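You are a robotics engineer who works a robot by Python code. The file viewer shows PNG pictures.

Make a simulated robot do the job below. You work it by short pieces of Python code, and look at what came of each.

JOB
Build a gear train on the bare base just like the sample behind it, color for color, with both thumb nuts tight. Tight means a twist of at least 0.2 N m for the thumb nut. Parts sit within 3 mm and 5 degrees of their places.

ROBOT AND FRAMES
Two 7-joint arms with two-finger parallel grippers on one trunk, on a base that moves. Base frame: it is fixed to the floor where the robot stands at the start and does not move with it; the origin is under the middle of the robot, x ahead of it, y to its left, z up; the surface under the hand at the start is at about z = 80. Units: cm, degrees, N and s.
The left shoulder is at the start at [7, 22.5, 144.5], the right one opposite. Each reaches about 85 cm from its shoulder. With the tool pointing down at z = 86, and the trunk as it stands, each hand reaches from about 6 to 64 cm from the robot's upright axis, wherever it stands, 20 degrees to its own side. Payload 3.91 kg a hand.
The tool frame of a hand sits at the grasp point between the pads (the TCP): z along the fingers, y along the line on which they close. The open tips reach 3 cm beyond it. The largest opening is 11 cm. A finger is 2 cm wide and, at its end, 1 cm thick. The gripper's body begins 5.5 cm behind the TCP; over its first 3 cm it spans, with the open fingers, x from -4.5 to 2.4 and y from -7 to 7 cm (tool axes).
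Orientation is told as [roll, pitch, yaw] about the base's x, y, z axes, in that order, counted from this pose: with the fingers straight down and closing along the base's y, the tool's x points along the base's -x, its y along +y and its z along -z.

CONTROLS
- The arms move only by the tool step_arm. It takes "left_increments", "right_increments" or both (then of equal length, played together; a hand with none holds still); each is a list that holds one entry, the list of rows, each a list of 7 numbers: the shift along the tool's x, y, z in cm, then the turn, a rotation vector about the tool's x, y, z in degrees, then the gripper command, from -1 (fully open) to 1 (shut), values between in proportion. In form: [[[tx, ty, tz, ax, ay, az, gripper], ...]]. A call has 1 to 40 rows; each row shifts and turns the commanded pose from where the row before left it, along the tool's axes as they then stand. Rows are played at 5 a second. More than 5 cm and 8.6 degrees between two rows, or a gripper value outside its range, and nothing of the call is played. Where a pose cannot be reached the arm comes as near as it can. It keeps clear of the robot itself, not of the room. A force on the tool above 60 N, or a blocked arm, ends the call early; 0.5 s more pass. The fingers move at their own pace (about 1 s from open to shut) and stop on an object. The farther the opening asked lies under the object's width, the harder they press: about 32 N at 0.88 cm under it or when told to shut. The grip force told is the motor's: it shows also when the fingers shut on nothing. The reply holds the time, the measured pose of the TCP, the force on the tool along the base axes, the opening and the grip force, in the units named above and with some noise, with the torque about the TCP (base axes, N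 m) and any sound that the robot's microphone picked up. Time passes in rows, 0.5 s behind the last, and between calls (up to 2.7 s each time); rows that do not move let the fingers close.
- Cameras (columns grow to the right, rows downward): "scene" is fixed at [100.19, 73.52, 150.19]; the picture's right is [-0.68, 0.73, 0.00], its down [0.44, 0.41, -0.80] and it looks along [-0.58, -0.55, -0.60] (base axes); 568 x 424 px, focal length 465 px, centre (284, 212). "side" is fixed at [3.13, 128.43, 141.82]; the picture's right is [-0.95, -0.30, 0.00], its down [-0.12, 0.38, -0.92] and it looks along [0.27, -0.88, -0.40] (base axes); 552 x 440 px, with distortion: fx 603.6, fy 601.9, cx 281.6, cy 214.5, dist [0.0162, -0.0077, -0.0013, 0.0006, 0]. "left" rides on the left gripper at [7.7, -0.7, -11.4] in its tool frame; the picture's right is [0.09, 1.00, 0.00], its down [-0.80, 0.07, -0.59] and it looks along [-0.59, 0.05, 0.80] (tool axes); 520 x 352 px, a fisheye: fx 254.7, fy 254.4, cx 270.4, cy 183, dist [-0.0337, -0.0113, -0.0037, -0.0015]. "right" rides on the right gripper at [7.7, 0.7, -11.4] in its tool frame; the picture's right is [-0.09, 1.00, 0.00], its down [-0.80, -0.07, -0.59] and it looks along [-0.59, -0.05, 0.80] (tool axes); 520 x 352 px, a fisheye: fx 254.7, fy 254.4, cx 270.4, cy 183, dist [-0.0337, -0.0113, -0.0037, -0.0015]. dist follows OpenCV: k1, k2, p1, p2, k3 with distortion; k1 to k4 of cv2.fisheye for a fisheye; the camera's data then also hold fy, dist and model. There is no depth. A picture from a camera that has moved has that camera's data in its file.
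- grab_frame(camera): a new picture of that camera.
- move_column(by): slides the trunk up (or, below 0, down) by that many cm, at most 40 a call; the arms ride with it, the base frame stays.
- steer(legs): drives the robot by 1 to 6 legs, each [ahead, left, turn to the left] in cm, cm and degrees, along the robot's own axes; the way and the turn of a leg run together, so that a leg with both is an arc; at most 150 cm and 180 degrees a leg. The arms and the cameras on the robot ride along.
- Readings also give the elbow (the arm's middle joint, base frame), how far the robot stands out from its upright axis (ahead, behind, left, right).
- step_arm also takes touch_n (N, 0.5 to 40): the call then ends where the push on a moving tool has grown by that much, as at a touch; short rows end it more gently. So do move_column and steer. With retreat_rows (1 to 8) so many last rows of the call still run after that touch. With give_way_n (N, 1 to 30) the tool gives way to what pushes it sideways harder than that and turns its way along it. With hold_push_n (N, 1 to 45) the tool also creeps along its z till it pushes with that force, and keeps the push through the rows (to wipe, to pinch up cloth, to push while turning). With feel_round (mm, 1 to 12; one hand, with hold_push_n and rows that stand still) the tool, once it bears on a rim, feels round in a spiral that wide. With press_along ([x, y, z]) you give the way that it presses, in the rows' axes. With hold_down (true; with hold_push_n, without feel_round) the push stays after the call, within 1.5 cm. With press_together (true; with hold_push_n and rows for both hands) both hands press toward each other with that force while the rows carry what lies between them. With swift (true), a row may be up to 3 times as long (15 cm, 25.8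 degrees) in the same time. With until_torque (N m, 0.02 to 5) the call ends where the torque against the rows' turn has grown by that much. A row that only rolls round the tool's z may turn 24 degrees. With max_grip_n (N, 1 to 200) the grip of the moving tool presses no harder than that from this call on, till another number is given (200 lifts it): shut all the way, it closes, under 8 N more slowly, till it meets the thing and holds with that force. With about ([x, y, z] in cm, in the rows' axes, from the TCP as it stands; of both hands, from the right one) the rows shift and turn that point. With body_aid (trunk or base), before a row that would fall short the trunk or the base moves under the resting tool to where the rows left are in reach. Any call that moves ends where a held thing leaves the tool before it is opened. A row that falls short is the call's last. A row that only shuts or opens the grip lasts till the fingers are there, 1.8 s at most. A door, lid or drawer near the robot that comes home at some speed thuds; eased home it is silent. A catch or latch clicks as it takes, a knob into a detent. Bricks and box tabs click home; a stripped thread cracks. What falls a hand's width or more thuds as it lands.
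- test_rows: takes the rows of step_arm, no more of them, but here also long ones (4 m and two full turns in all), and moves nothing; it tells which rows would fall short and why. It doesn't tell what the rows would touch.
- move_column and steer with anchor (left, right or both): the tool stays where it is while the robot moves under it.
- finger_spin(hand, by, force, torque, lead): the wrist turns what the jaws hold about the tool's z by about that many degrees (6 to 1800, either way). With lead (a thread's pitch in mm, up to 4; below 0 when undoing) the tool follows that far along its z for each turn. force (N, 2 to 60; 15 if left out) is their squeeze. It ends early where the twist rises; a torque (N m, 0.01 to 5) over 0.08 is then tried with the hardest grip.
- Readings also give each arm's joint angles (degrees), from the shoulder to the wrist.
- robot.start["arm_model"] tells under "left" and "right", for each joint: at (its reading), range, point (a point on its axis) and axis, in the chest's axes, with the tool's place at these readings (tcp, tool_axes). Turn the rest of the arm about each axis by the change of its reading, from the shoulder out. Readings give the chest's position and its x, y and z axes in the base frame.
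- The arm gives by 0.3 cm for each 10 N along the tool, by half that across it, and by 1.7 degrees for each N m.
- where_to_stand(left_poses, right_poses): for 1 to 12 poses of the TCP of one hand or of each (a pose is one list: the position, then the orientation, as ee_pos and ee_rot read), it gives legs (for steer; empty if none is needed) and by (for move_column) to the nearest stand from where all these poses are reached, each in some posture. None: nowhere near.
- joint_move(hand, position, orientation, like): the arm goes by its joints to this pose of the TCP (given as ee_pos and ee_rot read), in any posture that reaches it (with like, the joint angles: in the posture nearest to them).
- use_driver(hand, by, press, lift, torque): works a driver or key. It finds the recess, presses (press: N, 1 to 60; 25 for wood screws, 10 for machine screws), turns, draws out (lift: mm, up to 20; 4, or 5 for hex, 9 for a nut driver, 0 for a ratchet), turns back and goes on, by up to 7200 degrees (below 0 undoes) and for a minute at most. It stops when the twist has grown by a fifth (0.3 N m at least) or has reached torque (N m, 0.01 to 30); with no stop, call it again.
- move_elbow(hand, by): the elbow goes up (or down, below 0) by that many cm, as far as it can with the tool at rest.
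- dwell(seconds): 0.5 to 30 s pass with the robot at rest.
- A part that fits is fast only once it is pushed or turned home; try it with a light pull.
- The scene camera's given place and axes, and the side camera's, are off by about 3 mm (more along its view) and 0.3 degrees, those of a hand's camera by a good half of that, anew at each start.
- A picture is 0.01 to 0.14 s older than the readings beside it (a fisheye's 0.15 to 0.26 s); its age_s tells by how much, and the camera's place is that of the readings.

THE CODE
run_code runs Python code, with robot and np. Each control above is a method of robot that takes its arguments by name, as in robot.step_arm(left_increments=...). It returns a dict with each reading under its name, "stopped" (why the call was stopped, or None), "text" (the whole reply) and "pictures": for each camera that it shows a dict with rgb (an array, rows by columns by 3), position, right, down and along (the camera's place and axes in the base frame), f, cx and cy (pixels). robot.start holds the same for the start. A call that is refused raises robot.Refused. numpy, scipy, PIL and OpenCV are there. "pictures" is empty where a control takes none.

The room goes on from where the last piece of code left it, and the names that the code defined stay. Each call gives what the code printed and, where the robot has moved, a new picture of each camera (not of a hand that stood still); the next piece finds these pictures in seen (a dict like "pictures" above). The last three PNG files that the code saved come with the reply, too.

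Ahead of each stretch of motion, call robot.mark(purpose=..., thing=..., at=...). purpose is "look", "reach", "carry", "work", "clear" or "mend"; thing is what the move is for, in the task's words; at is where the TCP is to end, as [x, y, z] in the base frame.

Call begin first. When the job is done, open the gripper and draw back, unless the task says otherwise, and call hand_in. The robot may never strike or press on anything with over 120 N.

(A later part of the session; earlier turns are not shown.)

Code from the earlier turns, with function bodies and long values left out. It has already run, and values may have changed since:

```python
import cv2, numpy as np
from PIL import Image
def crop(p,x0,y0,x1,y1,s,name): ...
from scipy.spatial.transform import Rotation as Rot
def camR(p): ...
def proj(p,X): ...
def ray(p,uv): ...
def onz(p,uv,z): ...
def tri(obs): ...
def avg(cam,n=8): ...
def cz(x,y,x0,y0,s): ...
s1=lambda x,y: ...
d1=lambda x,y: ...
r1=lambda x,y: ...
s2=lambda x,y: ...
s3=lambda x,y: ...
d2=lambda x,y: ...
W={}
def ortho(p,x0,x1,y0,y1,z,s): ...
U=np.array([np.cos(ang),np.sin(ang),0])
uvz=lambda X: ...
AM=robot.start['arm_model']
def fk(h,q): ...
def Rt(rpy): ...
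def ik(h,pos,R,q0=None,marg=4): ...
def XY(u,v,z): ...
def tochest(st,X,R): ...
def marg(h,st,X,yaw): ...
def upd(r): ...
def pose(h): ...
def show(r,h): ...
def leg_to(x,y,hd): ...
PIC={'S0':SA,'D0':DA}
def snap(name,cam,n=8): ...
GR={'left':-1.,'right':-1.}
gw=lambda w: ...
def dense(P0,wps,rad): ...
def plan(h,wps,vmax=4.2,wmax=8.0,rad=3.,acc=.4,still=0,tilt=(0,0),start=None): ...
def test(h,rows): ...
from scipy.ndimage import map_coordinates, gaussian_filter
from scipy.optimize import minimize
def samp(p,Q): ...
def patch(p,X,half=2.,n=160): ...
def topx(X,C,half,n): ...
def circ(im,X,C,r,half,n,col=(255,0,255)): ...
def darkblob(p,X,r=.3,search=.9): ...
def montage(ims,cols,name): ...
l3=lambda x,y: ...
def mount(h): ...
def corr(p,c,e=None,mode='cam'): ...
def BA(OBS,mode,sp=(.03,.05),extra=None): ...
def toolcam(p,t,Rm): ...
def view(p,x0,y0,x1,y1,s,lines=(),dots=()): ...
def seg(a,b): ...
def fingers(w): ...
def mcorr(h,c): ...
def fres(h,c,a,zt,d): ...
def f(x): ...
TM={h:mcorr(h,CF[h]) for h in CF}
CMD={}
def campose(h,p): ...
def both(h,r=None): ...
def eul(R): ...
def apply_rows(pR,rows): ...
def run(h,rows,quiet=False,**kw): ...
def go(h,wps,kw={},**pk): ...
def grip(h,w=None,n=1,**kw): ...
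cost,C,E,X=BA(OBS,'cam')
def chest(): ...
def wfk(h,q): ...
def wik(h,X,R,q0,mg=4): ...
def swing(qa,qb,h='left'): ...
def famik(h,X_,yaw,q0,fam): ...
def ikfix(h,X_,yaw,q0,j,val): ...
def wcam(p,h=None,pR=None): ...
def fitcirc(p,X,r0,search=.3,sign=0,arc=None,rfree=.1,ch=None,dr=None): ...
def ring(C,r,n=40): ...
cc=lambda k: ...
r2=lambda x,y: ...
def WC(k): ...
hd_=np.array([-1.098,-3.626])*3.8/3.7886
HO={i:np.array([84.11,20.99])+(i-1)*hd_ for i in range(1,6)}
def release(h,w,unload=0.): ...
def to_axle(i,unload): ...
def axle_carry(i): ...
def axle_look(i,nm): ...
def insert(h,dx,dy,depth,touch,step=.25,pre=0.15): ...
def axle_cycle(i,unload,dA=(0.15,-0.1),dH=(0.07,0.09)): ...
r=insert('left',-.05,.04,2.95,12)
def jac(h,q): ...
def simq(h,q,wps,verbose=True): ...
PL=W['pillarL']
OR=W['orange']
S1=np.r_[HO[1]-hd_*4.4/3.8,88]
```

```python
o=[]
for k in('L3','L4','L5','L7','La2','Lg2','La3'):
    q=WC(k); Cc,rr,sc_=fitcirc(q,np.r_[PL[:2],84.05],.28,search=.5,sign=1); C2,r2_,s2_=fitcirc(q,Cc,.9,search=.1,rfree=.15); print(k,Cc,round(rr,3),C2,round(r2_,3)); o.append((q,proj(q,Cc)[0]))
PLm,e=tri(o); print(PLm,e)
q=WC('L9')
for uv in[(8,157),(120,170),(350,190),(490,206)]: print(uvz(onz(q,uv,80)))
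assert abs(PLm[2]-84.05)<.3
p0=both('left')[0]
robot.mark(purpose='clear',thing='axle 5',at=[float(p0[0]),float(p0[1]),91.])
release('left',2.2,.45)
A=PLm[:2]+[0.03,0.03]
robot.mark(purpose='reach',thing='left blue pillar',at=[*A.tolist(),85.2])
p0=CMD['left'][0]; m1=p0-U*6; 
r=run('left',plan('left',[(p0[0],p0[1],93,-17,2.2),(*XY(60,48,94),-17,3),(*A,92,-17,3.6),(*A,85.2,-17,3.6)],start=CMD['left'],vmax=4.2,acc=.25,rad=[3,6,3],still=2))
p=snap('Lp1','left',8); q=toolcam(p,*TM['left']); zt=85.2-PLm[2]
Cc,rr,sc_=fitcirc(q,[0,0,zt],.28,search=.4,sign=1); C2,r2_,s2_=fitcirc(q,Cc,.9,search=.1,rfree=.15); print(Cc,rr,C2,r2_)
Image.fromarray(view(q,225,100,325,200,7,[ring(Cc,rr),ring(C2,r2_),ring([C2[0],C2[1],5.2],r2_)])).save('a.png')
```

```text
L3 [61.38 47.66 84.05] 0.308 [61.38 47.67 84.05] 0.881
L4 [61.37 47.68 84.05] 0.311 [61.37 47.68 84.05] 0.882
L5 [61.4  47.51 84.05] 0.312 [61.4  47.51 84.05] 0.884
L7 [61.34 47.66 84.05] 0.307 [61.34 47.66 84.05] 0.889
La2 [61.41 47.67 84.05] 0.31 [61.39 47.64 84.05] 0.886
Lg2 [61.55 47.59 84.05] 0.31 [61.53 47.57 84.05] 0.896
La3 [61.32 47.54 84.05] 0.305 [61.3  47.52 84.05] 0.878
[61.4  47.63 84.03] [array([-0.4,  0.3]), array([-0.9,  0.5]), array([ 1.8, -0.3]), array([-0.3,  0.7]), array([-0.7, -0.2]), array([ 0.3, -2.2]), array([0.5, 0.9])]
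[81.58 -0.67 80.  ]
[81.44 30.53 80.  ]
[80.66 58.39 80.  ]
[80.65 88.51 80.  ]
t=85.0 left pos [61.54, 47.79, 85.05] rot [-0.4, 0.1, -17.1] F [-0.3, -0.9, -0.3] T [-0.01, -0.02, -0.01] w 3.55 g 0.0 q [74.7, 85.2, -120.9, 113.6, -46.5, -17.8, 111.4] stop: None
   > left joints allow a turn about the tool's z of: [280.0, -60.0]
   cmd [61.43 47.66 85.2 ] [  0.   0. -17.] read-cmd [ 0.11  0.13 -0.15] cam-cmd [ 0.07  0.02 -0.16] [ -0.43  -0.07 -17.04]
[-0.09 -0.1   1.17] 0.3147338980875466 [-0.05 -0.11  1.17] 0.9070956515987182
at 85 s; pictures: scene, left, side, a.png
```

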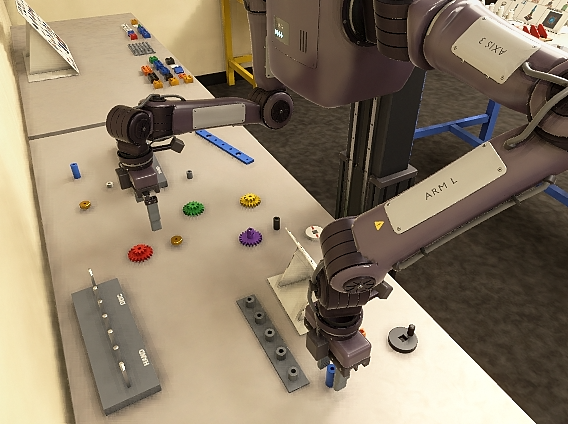

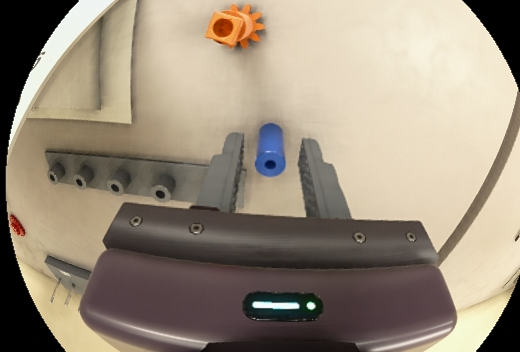

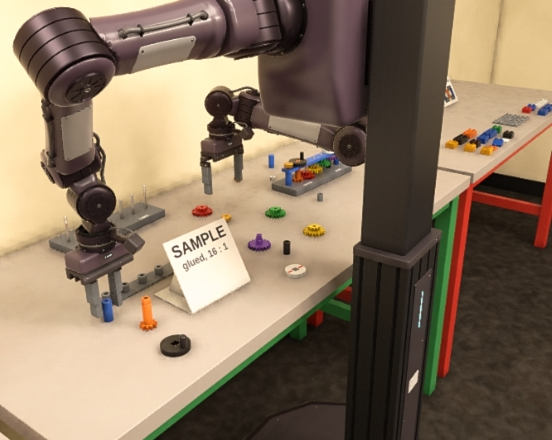

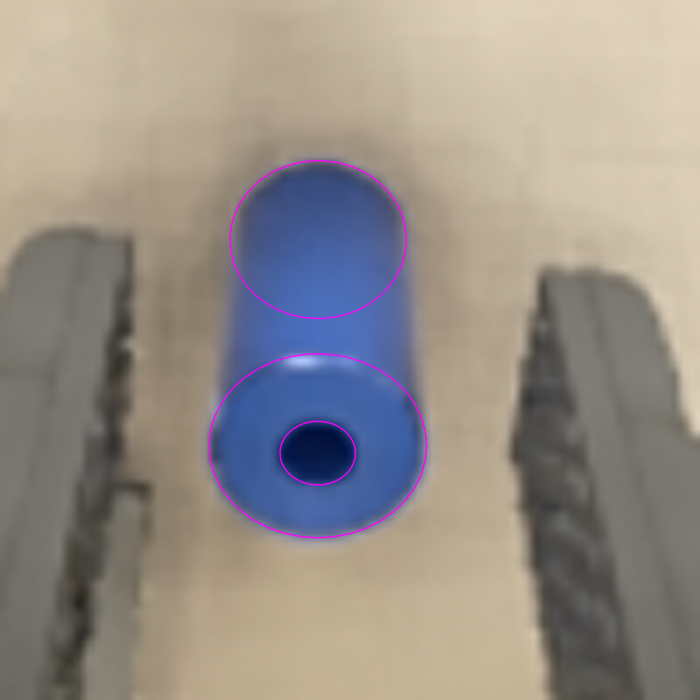

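```python
r=grip('left'); snap('Lp2','left',8)
G=CMD['left'][0].copy(); S1=np.r_[HO[1]-hd_*4.2/3.8+[.08,.08],88.1]
robot.mark(purpose='carry',thing='left blue pillar',at=[*S1[:2].tolist(),87.1])
r=run('left',plan('left',[(G[0],G[1],93,-17),(*(S1[:2]-U[:2]*5),97,-17),(*S1[:2],96.3,-17)],start=CMD['left'],rad=[4,3],vmax=3.8,acc=.25,still=5))
p=snap('Lp3','left',10); q=toolcam(p,*TM['left'])
Cc,rr,sc_=fitcirc(q,[0,0,1.05],.31,search=.3,sign=1); C2,r2_,s2_=fitcirc(q,Cc,.9,search=.1,rfree=.1); print(Cc,rr,C2,r2_)
C3,r3_,s3_=fitcirc(q,[0,0,5.1],.9,search=.2,rfree=.01,arc=[(-90,90)],ch=[1,0,-1]); print(C3,r3_)
Image.fromarray(view(q,225,70,325,190,9,[ring(Cc,rr),ring(C2,r2_),ring(C3,r3_),seg([0,0,8.2],[0,0,14.3])])).save('a.png')
```

```text
t=85.8 left pos [61.57, 47.74, 85.07] rot [-0.2, 0.0, -17.1] F [0.0, -0.1, 0.9] T [0.02, -0.01, -0.03] w 1.65 g 32.0 q [74.7, 85.1, -120.8, 113.8, -46.6, -18.1, 111.6] stop: None
   > left joints allow a turn about the tool's z of: [280.0, -60.0]
   cmd [61.43 47.66 85.2 ] [  0.   0. -17.] read-cmd [ 0.14  0.08 -0.13] cam-cmd [ 0.12 -0.11 -0.15] [ -0.21  -0.16 -17.  ]
t=89.7 left pos [85.19, 25.08, 96.39] rot [-0.2, 0.0, -17.1] F [1.0, 0.1, -0.8] T [0.0, -0.01, -0.01] w 1.65 g 32.2 q [88.6, 33.4, -107.7, 69.3, -71.9, 5.2, 126.8] stop: None
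   > left joints allow a turn about the tool's z of: [320.0, -50.0]
   cmd [85.41 25.09 96.3 ] [  0.   0. -17.] read-cmd [-0.22 -0.01  0.09] cam-cmd [-0.11  0.   -0.03] [ -0.13  -0.07 -17.1 ]
[ 0.09 -0.    1.05] 0.31231370825308463 [ 0.14 -0.01  1.05] 0.8957277066891316
[ 0.09 -0.04  5.1 ] 0.8900070116278709
at 90 s; pictures: scene, left, side, a.png
```

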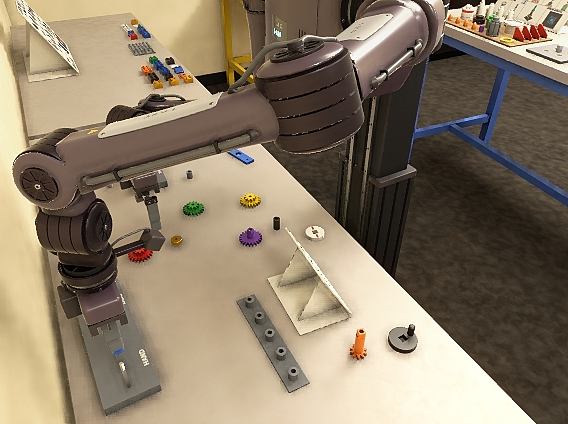

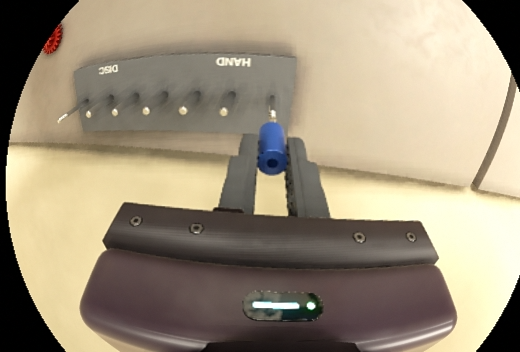

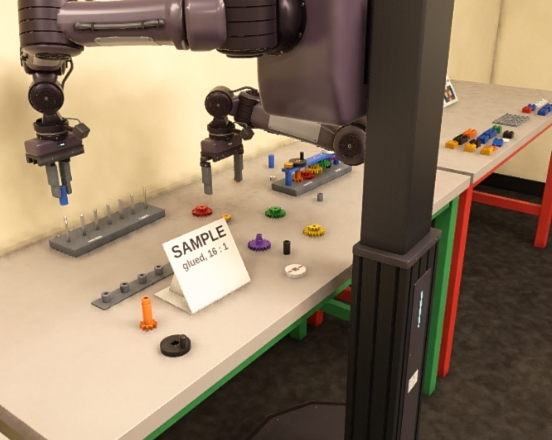

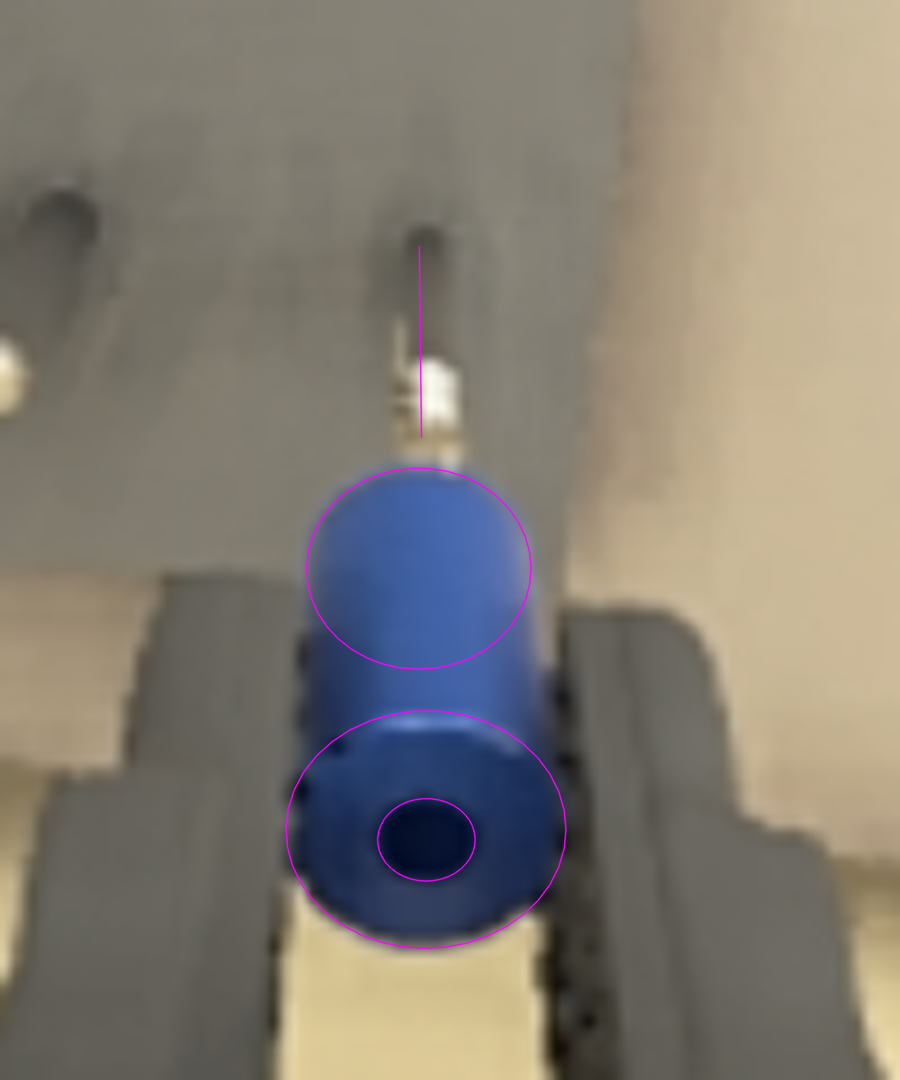

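```python
SP=3.79
# pose of base (origin: middle hole on top face; e1 toward HAND, e2 = z x e1) from the holes in L9
def upright(p):
    """camera in a level frame centred on the TCP (world axes)"""
    h=p['cam']; Rm=Rot.from_matrix([p['Rtool'],campose(h,p)[1]]).mean().as_matrix(); return wcam(p,pR=(np.zeros(3),Rm)),Rm
q,Rm=upright(PIC['L9']); hs=np.array([fitcirc(q,np.r_[HO[i]-HO[1],-9.25],.4,sign=1)[0] for i in range(1,6)])
sc=SP/np.mean(np.linalg.norm(np.diff(hs,axis=0),axis=1)); hs=q['position']+(hs-q['position'])*sc
e1=np.polyfit(np.arange(5),hs,1)[0]; yaw9=np.degrees(np.arctan2(-e1[1],-e1[0])); o9=hs.mean(0); print(sc,o9,yaw9)
def B2(o,yaw,X): return np.array(o)+np.atleast_2d(X)@Rot.from_euler('z',yaw,degrees=True).as_matrix().T
def bortho(q,o,yaw,z=0,a0=-15,a1=15,b0=-5.5,b1=5.5,s=40):
    A,Bb=np.meshgrid(np.arange(a1,a0,-1/s),np.arange(b0,b1,1/s)); Q=B2(o,yaw,np.stack([A.ravel(),Bb.ravel(),np.full(A.size,z)],1)).reshape(A.shape+(3,))
    return np.clip(samp(q,Q),0,255).astype(np.uint8)
im=bortho(q,o9,yaw9)
for a in range(-14,15,2): cv2.line(im,((15-a)*40,0),((15-a)*40,10),(255,0,0)); cv2.putText(im,str(a),((15-a)*40,24),0,.4,(255,0,0))
for b in range(-5,6): cv2.line(im,(0,int((b+5.5)*40)),(10,int((b+5.5)*40)),(255,0,0)); cv2.putText(im,str(b),(12,int((b+5.5)*40)),0,.4,(255,0,0))
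Image.fromarray(im).save('a.png')
```

```text
0.9982694901774852 [-2.12 -7.21 -9.21] 73.18290285207688
at 90 s; pictures: a.png
```

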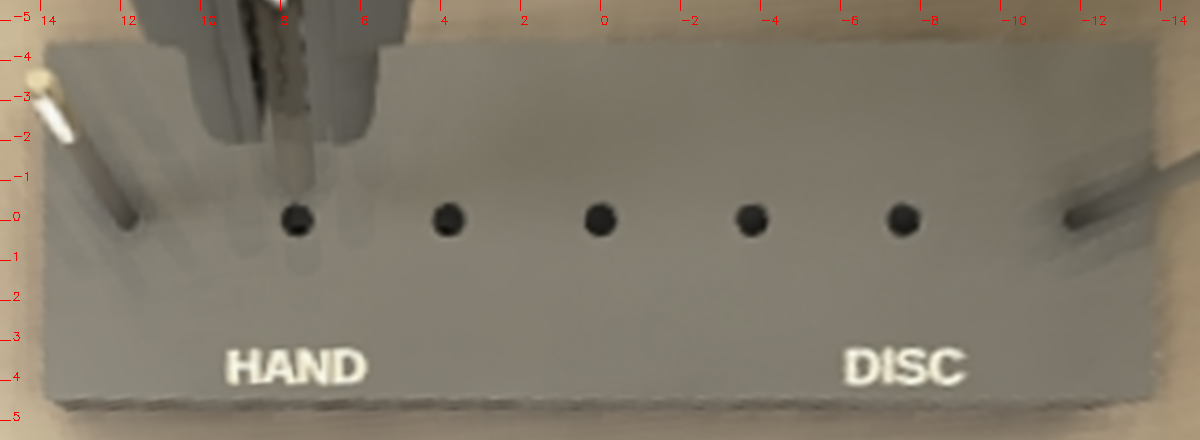

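```python
def grid(a0,a1,b0,b1,s=.07):
    A,Bb=np.meshgrid(np.arange(a0,a1,s),np.arange(b0,b1,s)); return np.stack([A.ravel(),Bb.ravel(),0*A.ravel()],1),A.shape
TG=[grid(5.5,9.7,2.95,4.35),grid(-9.45,-5.75,2.95,4.35)]
def tvec(q,o,yaw,i,sg=.8):
    G,sh=TG[i]; v=gaussian_filter(samp(q,B2(o,yaw,G)).mean(1).reshape(sh),sg).ravel(); v=v-v.mean(); return v/np.linalg.norm(v)
q9,_=upright(PIC['L9']); TT=[tvec(q9,o9,yaw9,i) for i in(0,1)]
BASE={'o':np.r_[HO[3],81.95],'yaw':73.2}
def findbase(p,use=(0,1),fixz=False):
    q,Rm=upright(p); tc=(p['tcp']+campose(p['cam'],p)[0])/2; o0=BASE['o']-tc
    def f(x,sg=.8):
        return sum(1-tvec(q,x[:3],x[3],i,sg)@TT[i] for i in use)+((x[2]-o0[2])/.1)**2*(2e-4 if len(use)==2 else 5e-3)+((x[3]-BASE['yaw'])/.2)**2*(1e-4 if len(use)==2 else 5e-3)
    best=min((f(np.r_[o0+[a,b,0],BASE['yaw']]),a,b) for a in np.arange(-.45,.5,.15) for b in np.arange(-.45,.5,.15))
    x0=np.r_[o0+[best[1],best[2],0],BASE['yaw']]
    s=minimize(f,x0,method='Nelder-Mead',options=dict(initial_simplex=np.vstack([x0,x0+np.diag([.05,.05,.08,.2])]),xatol=2e-3,fatol=1e-5))
    print('   base: world',s.x[:3]+tc,'yaw',round(s.x[3],2),'ncc',[round(tvec(q,s.x[:3],s.x[3],i)@TT[i],3) for i in use])
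    return s.x[:3],s.x[3],q,Rm
ims=[]
for k in('L9','L10','Lh2b','Lh3','Lh4','Lh5','Lp3'):
    o,yw,q,Rm=findbase(PIC[k])
    if k in('Lh2b','Lh3','Lh4'): 
        Cc=fitcirc(q,B2(o,yw,[-2*SP,0,0])[0],.4,sign=1)[0]; print('    hole5 err',Cc-B2(o,yw,[-2*SP,0,0])[0])
    for a in(11.8,-11.8):
        X0=B2(o,yw,[a,0,6.1])[0]; im=patch(q,X0,1.,150); circ(im,X0,X0,.3,1.,150); cv2.putText(im,k,(2,12),0,.4,(0,0,255)); ims.append(im)
montage(ims,8,'a.png')
print('stud in tool',Rm.T@B2(o,yw,[11.8,0,6.1])[0])
Image.fromarray(view(q,150,70,300,150,8,[ring(B2(o,yw,[11.8,0,z])[0],.3) for z in(0,6.1)]+[ring(B2(o,yw,[a*SP,0,5.0])[0],.4) for a in range(-2,3)])).save('b.png')
```

```text
base: world [81.99 13.81 82.01] yaw 73.18 ncc [np.float64(1.0), np.float64(1.0)]
   base: world [81.94 13.79 81.82] yaw 73.15 ncc [np.float64(0.994), np.float64(0.995)]
   base: world [81.98 13.71 81.94] yaw 73.27 ncc [np.float64(0.99), np.float64(0.993)]
    hole5 err [ 0.01 -0.02  0.  ]
   base: world [81.9  13.74 82.02] yaw 73.15 ncc [np.float64(0.994), np.float64(0.996)]
    hole5 err [ 0.   -0.03  0.  ]
   base: world [81.89 13.84 82.03] yaw 73.24 ncc [np.float64(0.99), np.float64(0.994)]
    hole5 err [ 0.01 -0.03  0.  ]
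   base: world [81.81 13.83 81.93] yaw 73.28 ncc [np.float64(0.993), np.float64(0.992)]
   base: world [81.87 13.78 81.96] yaw 73.16 ncc [np.float64(0.989), np.float64(0.962)]
stud in tool [-0.04  0.03  8.27]
at 90 s; pictures: a.png, b.png
```

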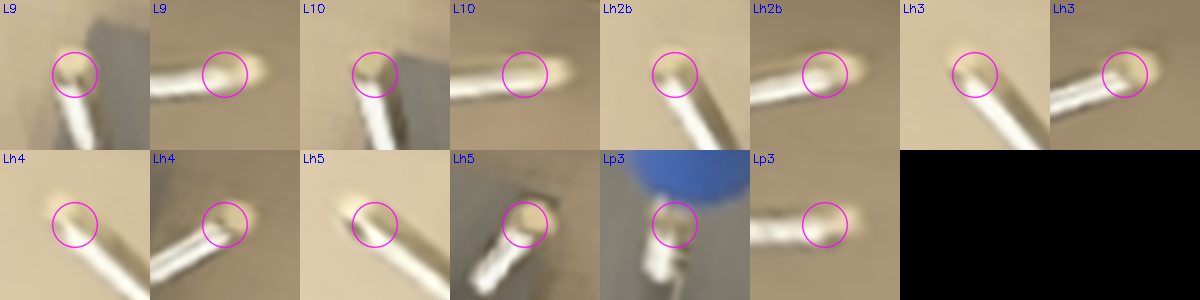

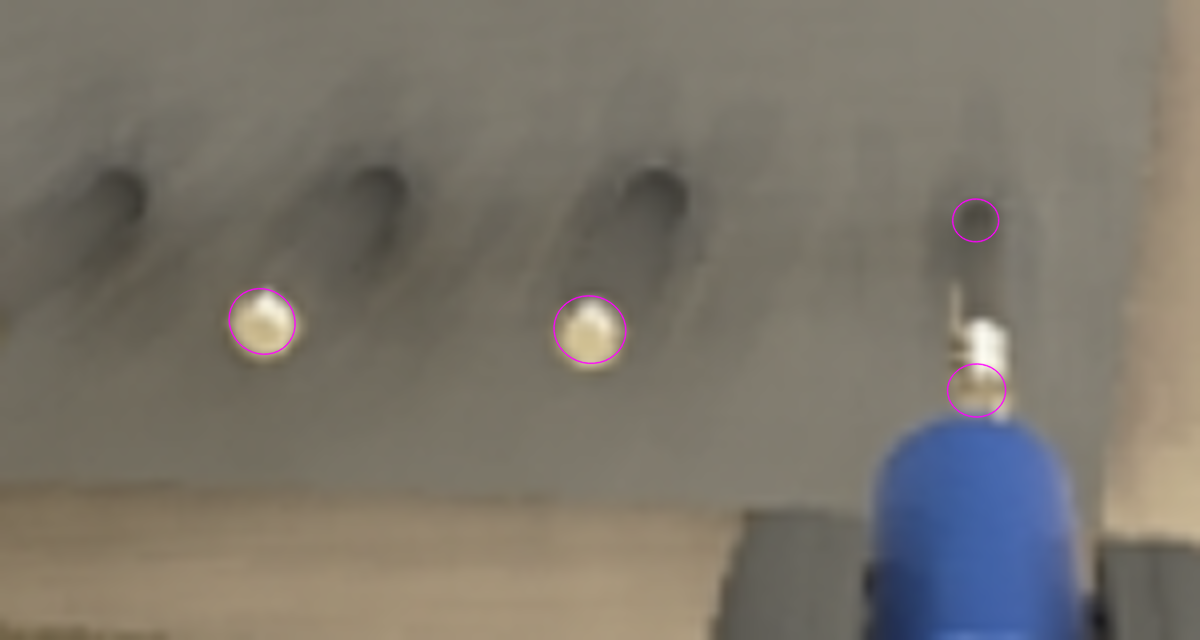

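```python
BASE['o']=np.array([81.91,13.79,81.96])
def slide_on(h,dx,dy,gap,depth,touch=6,extra=.3,slow=.9):
    g=GR[h]; a=max(gap-.35,.2); n=max(2,int(np.ceil(a/.5))); rows=[]
    for i in range(n): f=(1/min(n,3) if i<3 else 0); rows.append([dx*f,dy*f,a/n,0,0,0,g])
    rest=gap+depth+extra-a; s=min(slow,rest); k=int(np.ceil(s/.2)); rows+=[[0,0,s/k,0,0,0,g]]*k; rest-=s
    if rest>1e-3:
        e=min(.8,rest); k=int(np.ceil((rest-e)/.5))
        if k: rows+=[[0,0,(rest-e)/k,0,0,0,g]]*k
        k=int(np.ceil(e/.25)); rows+=[[0,0,e/k,0,0,0,g]]*k
    c0=CMD[h]; r=run(h,[[float(x) for x in r_] for r_ in rows],touch_n=touch)
    if r['stopped']:
        z=(pose(h)[0][2]+both(h)[0][2])/2; p=c0[0]+c0[1]@np.array([dx,dy,0]); CMD[h]=(np.r_[p[:2],z],c0[1])
    return r
r=slide_on('left',-.13,.07,2.95,6.3)
snap('Lp4','left',6); Image.fromarray(view(PIC['Lp4'],225,90,325,200,7)).save('a.png')
```

```text
t=95.7 left pos [85.5, 25.22, 87.15] rot [-0.1, 0.0, -17.1] F [-0.4, 0.5, 0.5] T [0.03, 0.03, -0.01] w 1.61 g 31.8 q [78.0, 27.5, -109.2, 56.8, -63.1, 4.0, 122.0] stop: stopped in row 26 (left hand): the force on the tool changed by as much as was asked; the commanded pose now lies on the row's line, as far along as the tool got
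   > left joints allow a turn about the tool's z of: [310.0, -60.0]
   > stopped in row 26 (left hand): the force on the tool changed by as much as was asked; the commanded pose now lies on the row's line, as far along as the tool got
   cmd [85.55 25.12 86.75] [  0.   0. -17.] read-cmd [-0.05  0.1   0.4 ] cam-cmd [-0.13 -0.16  0.33] [ -0.12  -0.19 -17.04]
at 96 s; pictures: scene, left, side, a.png
```

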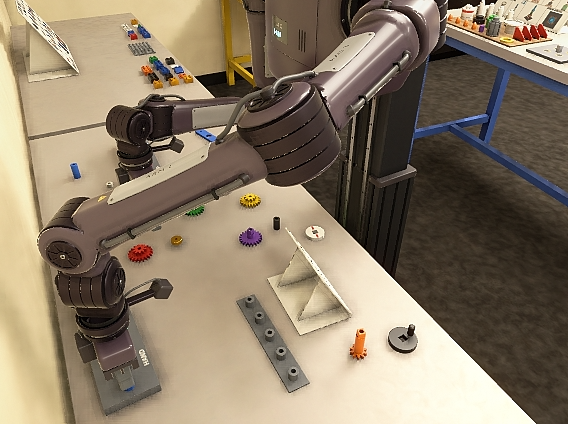

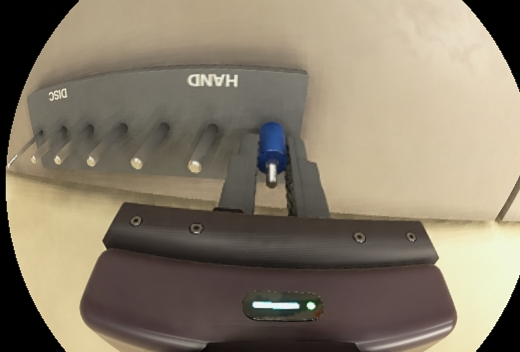

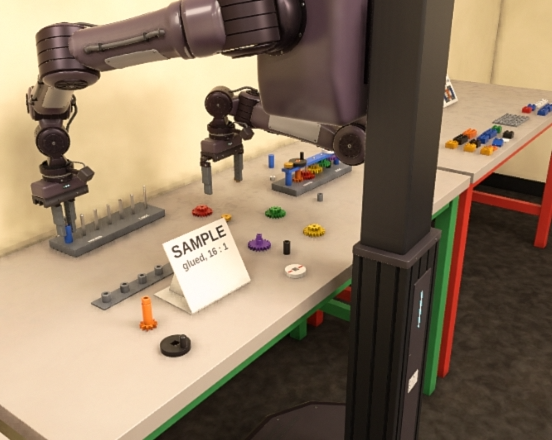

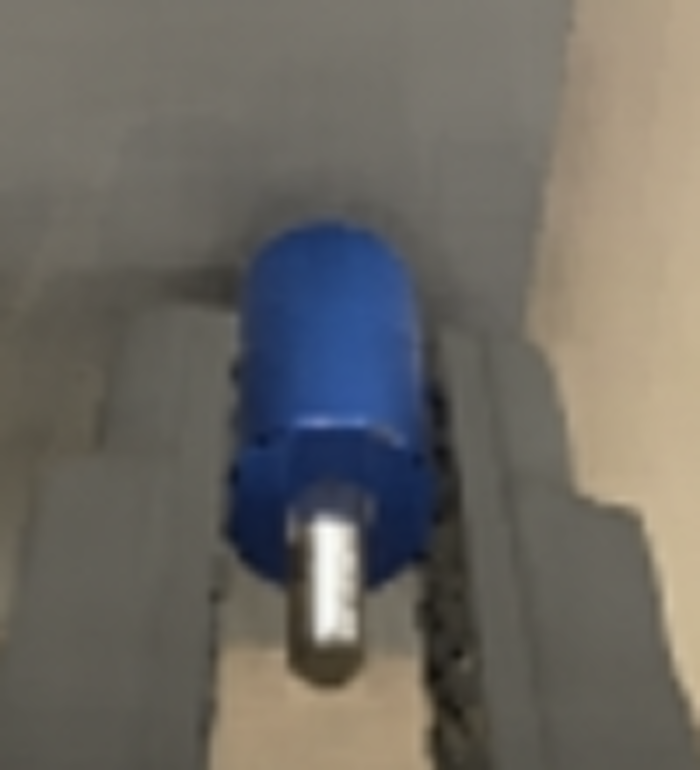

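```python
def phase(p,X,r0,r1,n,arcs=None,key=None):
    th=np.radians(np.arange(0,360,1.5)); rr=np.linspace(r0,r1,5)
    if arcs is not None:
        th=np.concatenate([np.radians(np.arange(a,a+np.floor((b-a)/(360/n))*(360/n),1.)) for a,b in arcs])
    Q=np.array(X)+np.stack([np.outer(rr,np.cos(th)),np.outer(rr,np.sin(th)),np.zeros((5,len(th)))],-1); v=samp(p,Q).mean(0)
    v=v.mean(1) if key is None else v@np.array(key,float); c=((v-v.mean())*np.exp(1j*n*th)).mean()
    return np.degrees(np.angle(c))/n,abs(c)
q=WC('Lp2'); Co,rr,_=fitcirc(q,np.r_[OR[:2],86.05],.42,search=.5,sign=1); print(Co,rr)
q1=WC('Lp1'); Co1,rr,_=fitcirc(q1,np.r_[OR[:2],86.05],.42,search=.5,sign=1); print(Co1,rr)
ims=[]
for z in(86.05,80.7):
    X0=np.r_[Co[:2],z]; im=patch(q,X0,2.,400); circ(im,X0,X0,.42 if z>85 else 1.5,2.,400); ims.append(im)
print('square corner',phase(q,Co,.62,.8,4),'tooth',phase(q,np.r_[Co[:2],80.7],1.15,1.4,10,arcs=[(60,210)],key=[1,0,-1]))
montage(ims,2,'a.png')
qs=corr(PIC['R0'],C['right'],E['R0']); ws=W['S wheel']; sy=np.degrees(np.arctan2(*(np.array([47.09,-28.49])-[42.83,-39.11])[::-1])); print(sy)
os_=B2(np.r_[ws[:2],81.96],sy,[-2*SP,0,0])[0]
Image.fromarray(np.vstack([bortho(qs,os_,sy,z,-11,11,-1,4,55) for z in(.7,1.5,2.3,3.1)])).save('b.png')
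```

```text
[53.45 47.43 86.05] 0.4094919994914866
[53.48 47.36 86.05] 0.40938575267366184
square corner (np.float64(16.343434847310306), np.float64(6.640335107533944)) tooth (np.float64(2.7116813147871053), np.float64(30.82952982563296))
68.14280106729422
at 96 s; pictures: a.png, b.png
```

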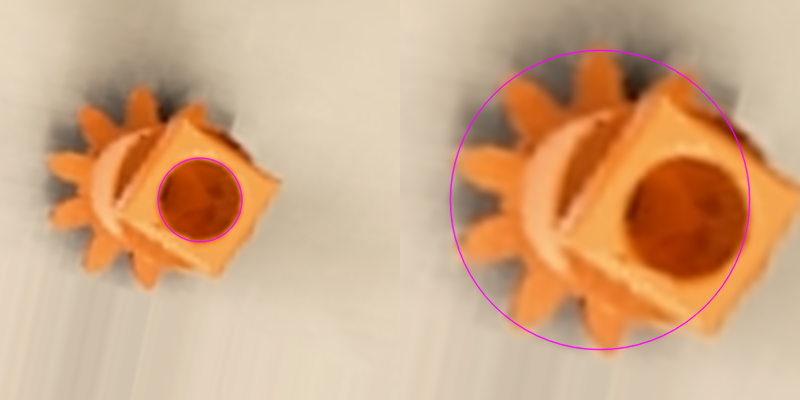

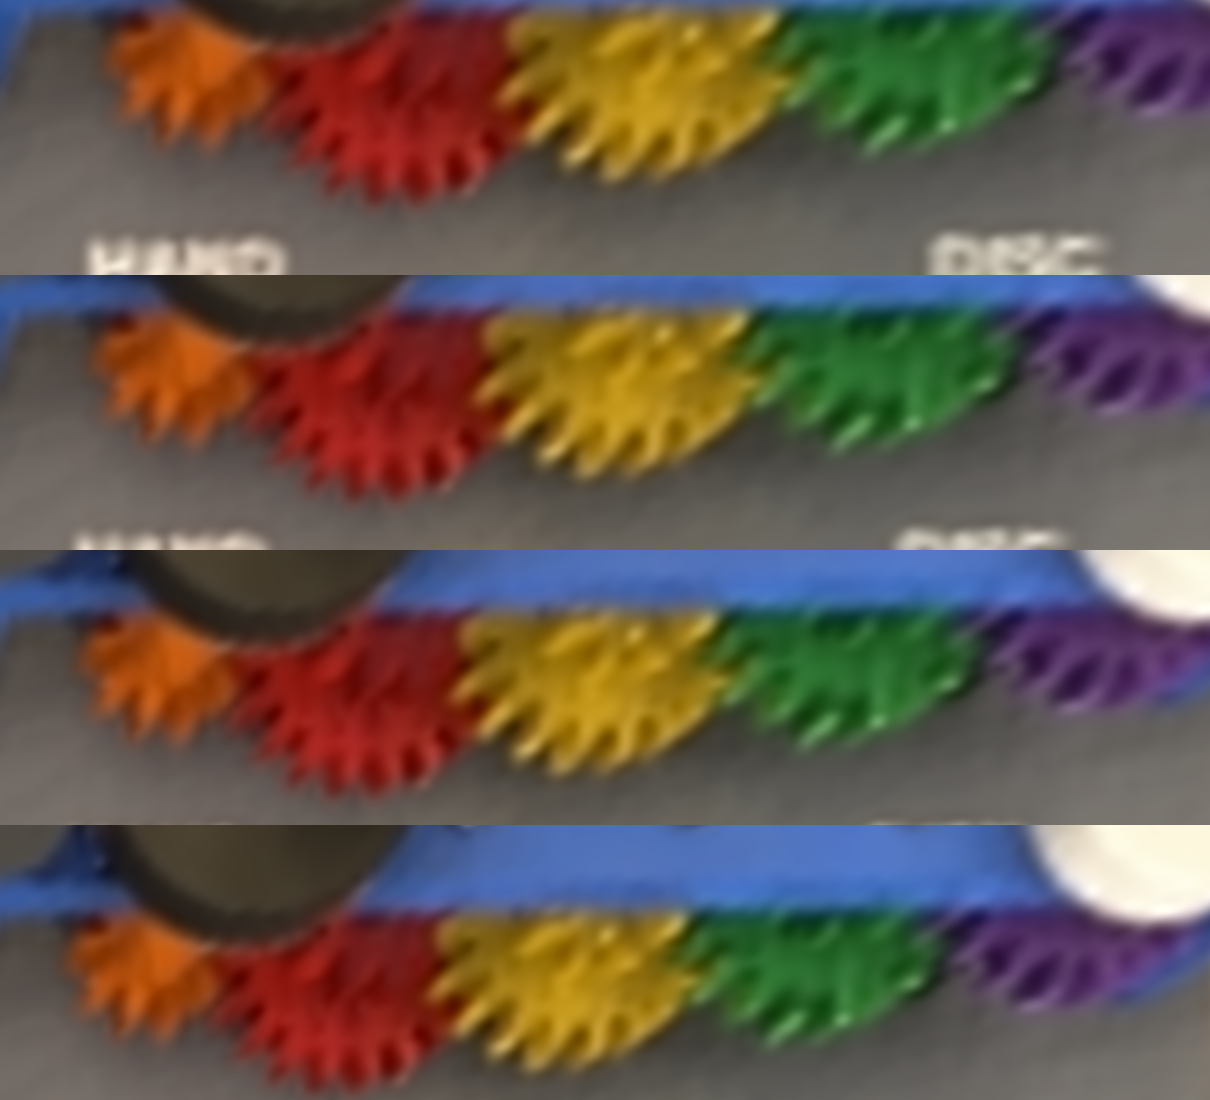

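```python
p0=both('left')[0]
robot.mark(purpose='clear',thing='left blue pillar',at=[float(p0[0]),float(p0[1]),92.])
release('left',2.8)
A=np.array([53.47,47.42])+[0.0,0.06]
robot.mark(purpose='reach',thing='orange pinion',at=[*A.tolist(),86.4])
p0=CMD['left'][0]
rows=plan('left',[(p0[0],p0[1],94,-17,2.8),(*A,93,-33.5,3.4),(*A,86.4,-33.5,3.4)],start=CMD['left'],vmax=4.2,acc=.25,rad=[3,3],still=2)
r=run('left',rows)
p=snap('Lo1','left',8); q=toolcam(p,*TM['left']); zt=86.3-86.05
Cc,rr,sc_=fitcirc(q,[0,0,zt],.41,search=.4,sign=1); print(Cc,rr)
Image.fromarray(view(q,215,90,335,200,7,[ring(Cc,rr)])).save('a.png')
```

```text
t=100.2 left pos [53.48, 47.68, 86.38] rot [-0.3, -0.2, -33.9] F [-0.6, 0.7, 0.1] T [0.03, -0.02, 0.02] w 3.38 g 0.1 q [73.5, 95.1, -127.6, 125.5, -40.9, -26.6, 90.8] stop: None
   > left joints allow a turn about the tool's z of: [260.0, -80.0]
   cmd [53.47 47.48 86.4 ] [  0.    0.  -33.5] read-cmd [ 0.01  0.2  -0.02] cam-cmd [-0.08 -0.   -0.33] [ -0.32  -0.07 -33.68]
[-0.04 -0.1   0.25] 0.4070767154775632
at 100 s; pictures: scene, left, side, a.png
```

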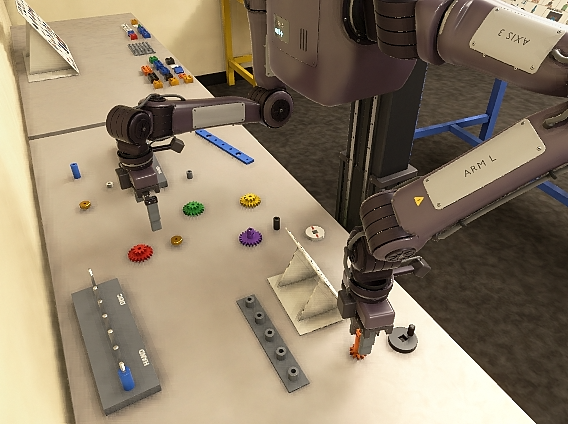

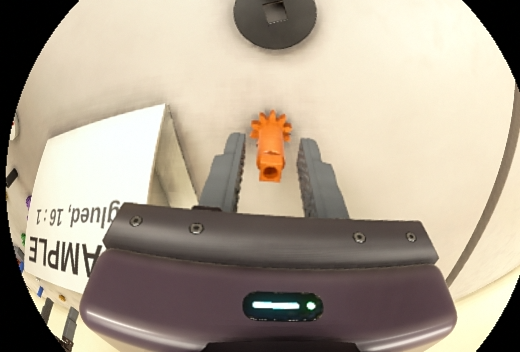

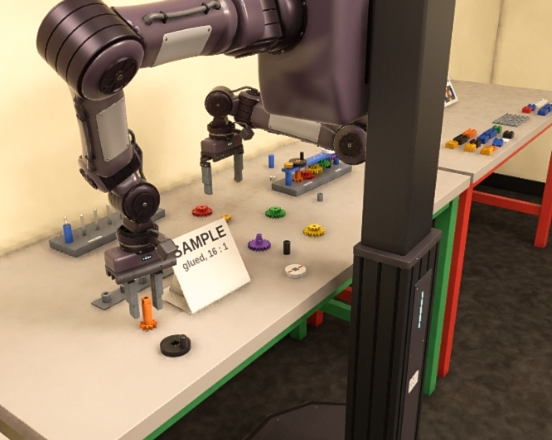

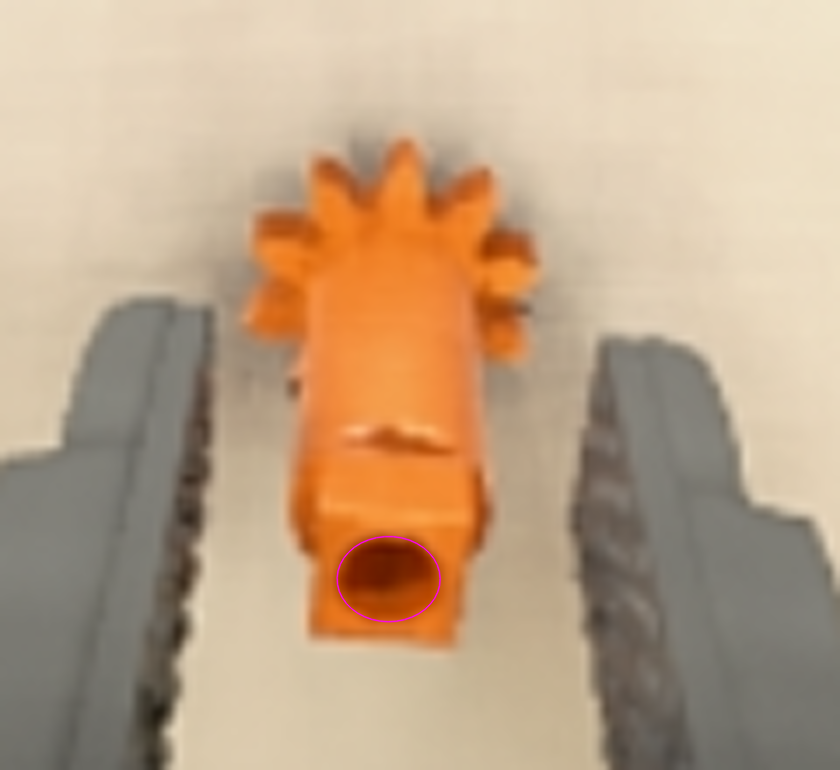

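```python
r=grip('left'); snap('Lo2','left',8)
G=CMD['left'][0].copy(); T_=B2(BASE['o'],BASE['yaw'],[2*SP,0,0])[0]+[.08,.03,0]
robot.mark(purpose='carry',thing='orange pinion',at=[*T_[:2].tolist(),88.3])
r=run('left',plan('left',[(G[0],G[1],92,-33.5),(*(T_[:2]-U[:2]*6),95.5,-17),(*T_[:2],94.6,-17)],start=CMD['left'],rad=[3,3],vmax=3.8,acc=.25,still=5))
p=snap('Lo3','left',10); qt=toolcam(p,*TM['left'])
o,yw,q,Rm=findbase(p); X0=B2(o,yw,[2*SP,0,5.15])[0]; print('axle top in tool',Rm.T@X0)
Cc,rr,sc_=fitcirc(qt,[0,0,.25],.41,search=.3,sign=1); print(Cc,rr)
def fitgear(p,X,r_mid,n,arcs,key,search=.2,rs=None):
    """centre and tooth phase from the tooth pattern and the rim"""
    th=np.concatenate([np.radians(np.arange(a,b,1.5)) for a,b in arcs]); m=.25; rp=n*m/2
    rr=np.arange(rp-.45,rp+.5,.05); R_,TH=np.meshgrid(rr,th)
    def model(ph):
        a=np.abs(((TH-np.radians(ph))*n/(2*np.pi)+.5)%1-.5)*2*np.pi/n*R_
        hw=np.interp(R_,[rp-.31,rp,rp+.25],[.21,.18,.08])
        s_=lambda x:1/(1+np.exp(-x/.025))
        return np.maximum(s_(hw-a)*s_(rp+.25-R_),s_(rp-.31-R_))
    def f(x):
        v=samp(p,np.stack([x[0]+R_*np.cos(TH),x[1]+R_*np.sin(TH),np.full_like(R_,X[2])],-1)); v=key(v).ravel(); M=model(x[2]).ravel()
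        return -np.corrcoef(v,M)[0,1]
    best=min((f([X[0]+a,X[1]+b,ph]),a,b,ph) for a in np.linspace(-search,search,3) for b in np.linspace(-search,search,3) for ph in np.arange(0,360/n,360/n/6))
    x0=np.array([X[0]+best[1],X[1]+best[2],best[3]])
    s=minimize(f,x0,method='Nelder-Mead',options=dict(initial_simplex=np.vstack([x0,x0+np.diag([.06,.06,2])]),xatol=2e-3,fatol=1e-5))
    return np.array([s.x[0],s.x[1],X[2]]),s.x[2]%(360/n),-s.fun
def gearline(C,n,ph):
    rp=n*.125; o=[]
    for k in range(n+1):
        a=np.radians(ph+360*k/n)
        for r_,w in[(rp-.31,-.21),(rp,-.18),(rp+.25,-.08),(rp+.25,.08),(rp,.18),(rp-.31,.21)]: o.append([C[0]+r_*np.cos(a+w/r_),C[1]+r_*np.sin(a+w/r_),C[2]])
    return np.array(o)
Cg,ph,sc_=fitgear(qt,[0,0,5.55],1.25,10,[(-100,100)],lambda v:v[...,0]-v[...,2]); print(Cg,ph,sc_)
Image.fromarray(view(qt,225,90,325,195,9,[ring(Cc,rr),gearline(Cg,10,ph),ring(Rm.T@X0,.3)])).save('a.png')
```

```text
t=101.1 left pos [53.51, 47.65, 86.4] rot [0.1, -0.2, -33.8] F [0.9, 0.2, 0.1] T [0.01, -0.01, 0.05] w 1.58 g 32.4 q [73.5, 94.9, -127.6, 125.7, -40.8, -27.2, 91.0] stop: None
   > left joints allow a turn about the tool's z of: [260.0, -80.0]
   cmd [53.47 47.48 86.4 ] [  0.    0.  -33.5] read-cmd [0.04 0.17 0.  ] cam-cmd [-0.15  0.02 -0.38] [  0.14  -0.09 -33.64]
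t=105.4 left pos [84.05, 21.08, 94.65] rot [-0.4, -0.5, -17.2] F [-1.0, 0.0, 1.4] T [0.0, -0.01, -0.02] w 1.58 g 32.1 q [83.4, 28.6, -102.1, 66.4, -73.1, 0.5, 128.4] stop: None
   > left joints allow a turn about the tool's z of: [320.0, -50.0]
   cmd [84.18 21.08 94.6 ] [  0.   0. -17.] read-cmd [-0.13  0.    0.05] cam-cmd [-0.05 -0.11 -0.07] [ -0.32  -0.43 -17.08]
   base: world [81.92 13.72 81.97] yaw 73.17 ncc [np.float64(0.992), np.float64(0.99)]
axle top in tool [0.02 0.01 7.47]
[-0.04  0.06  0.25] 0.509636863633146
[0.25 0.01 5.55] 35.53535996385492 0.8013506662201858
at 105 s; pictures: scene, left, side, a.png
```

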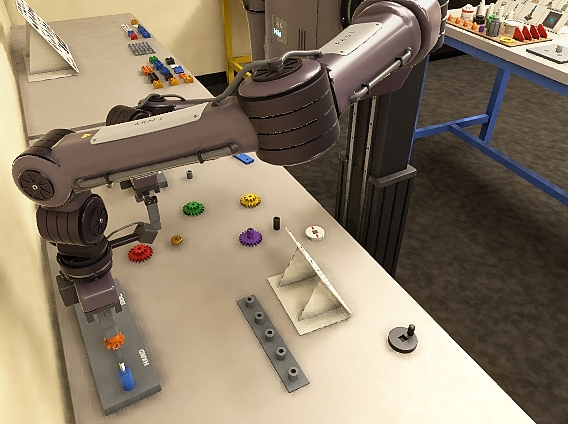

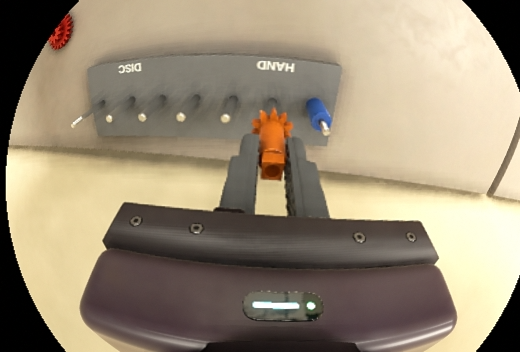

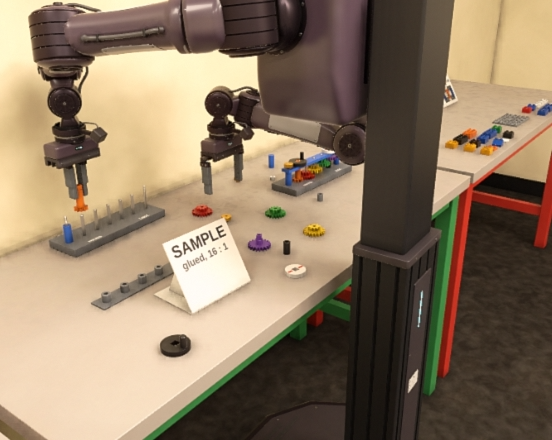

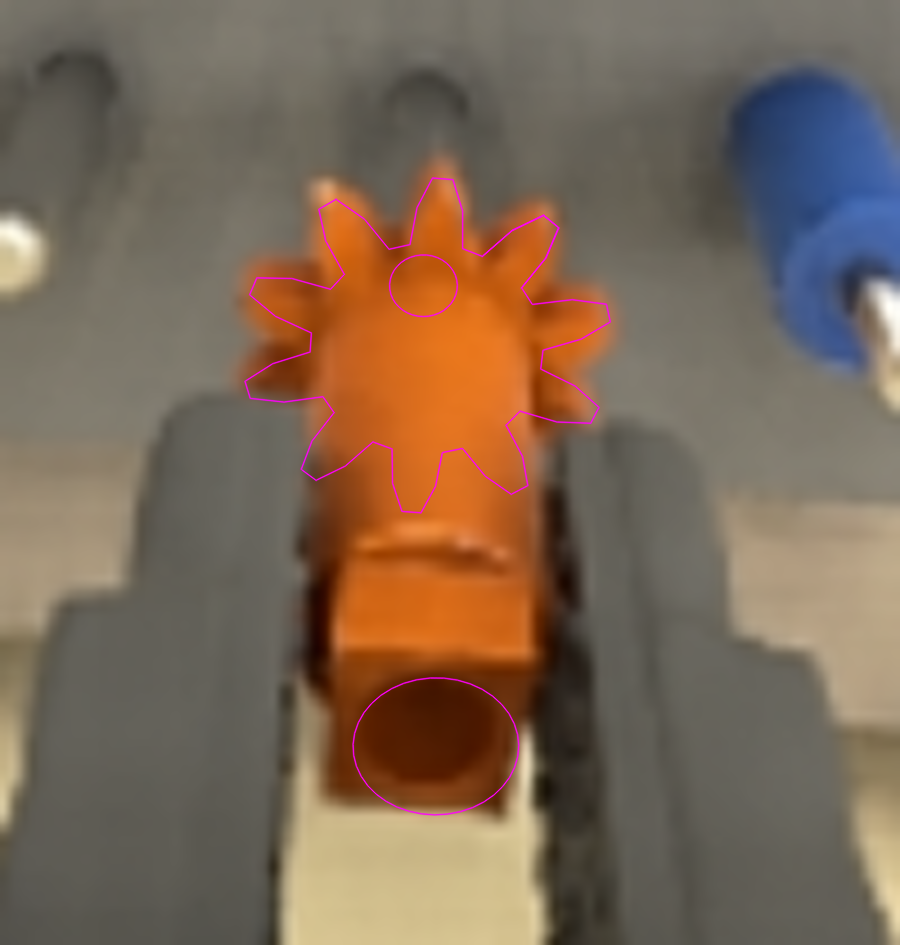

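```python
r=slide_on('left',-.03,.01,1.17,5.15)
snap('Lo4','left',8); Image.fromarray(view(PIC['Lo4'],200,80,350,200,7)).save('a.png')
```

```text
t=110.2 left pos [84.22, 21.1, 88.22] rot [0.0, -0.2, -17.2] F [1.3, -0.4, 1.2] T [-0.01, -0.07, -0.01] w 1.58 g 32.0 q [77.3, 24.1, -105.3, 57.7, -66.2, 0.6, 125.2] stop: stopped in row 20 (left hand): the force on the tool changed by as much as was asked; the commanded pose now lies on the row's line, as far along as the tool got
   > left joints allow a turn about the tool's z of: [320.0, -60.0]
   > stopped in row 20 (left hand): the force on the tool changed by as much as was asked; the commanded pose now lies on the row's line, as far along as the tool got
   cmd [84.21 21.08 87.98] [  0.   0. -17.] read-cmd [0.01 0.02 0.24] cam-cmd [-0.05 -0.08  0.16] [ -0.01  -0.15 -17.07]
at 110 s; pictures: scene, left, side, a.png
```

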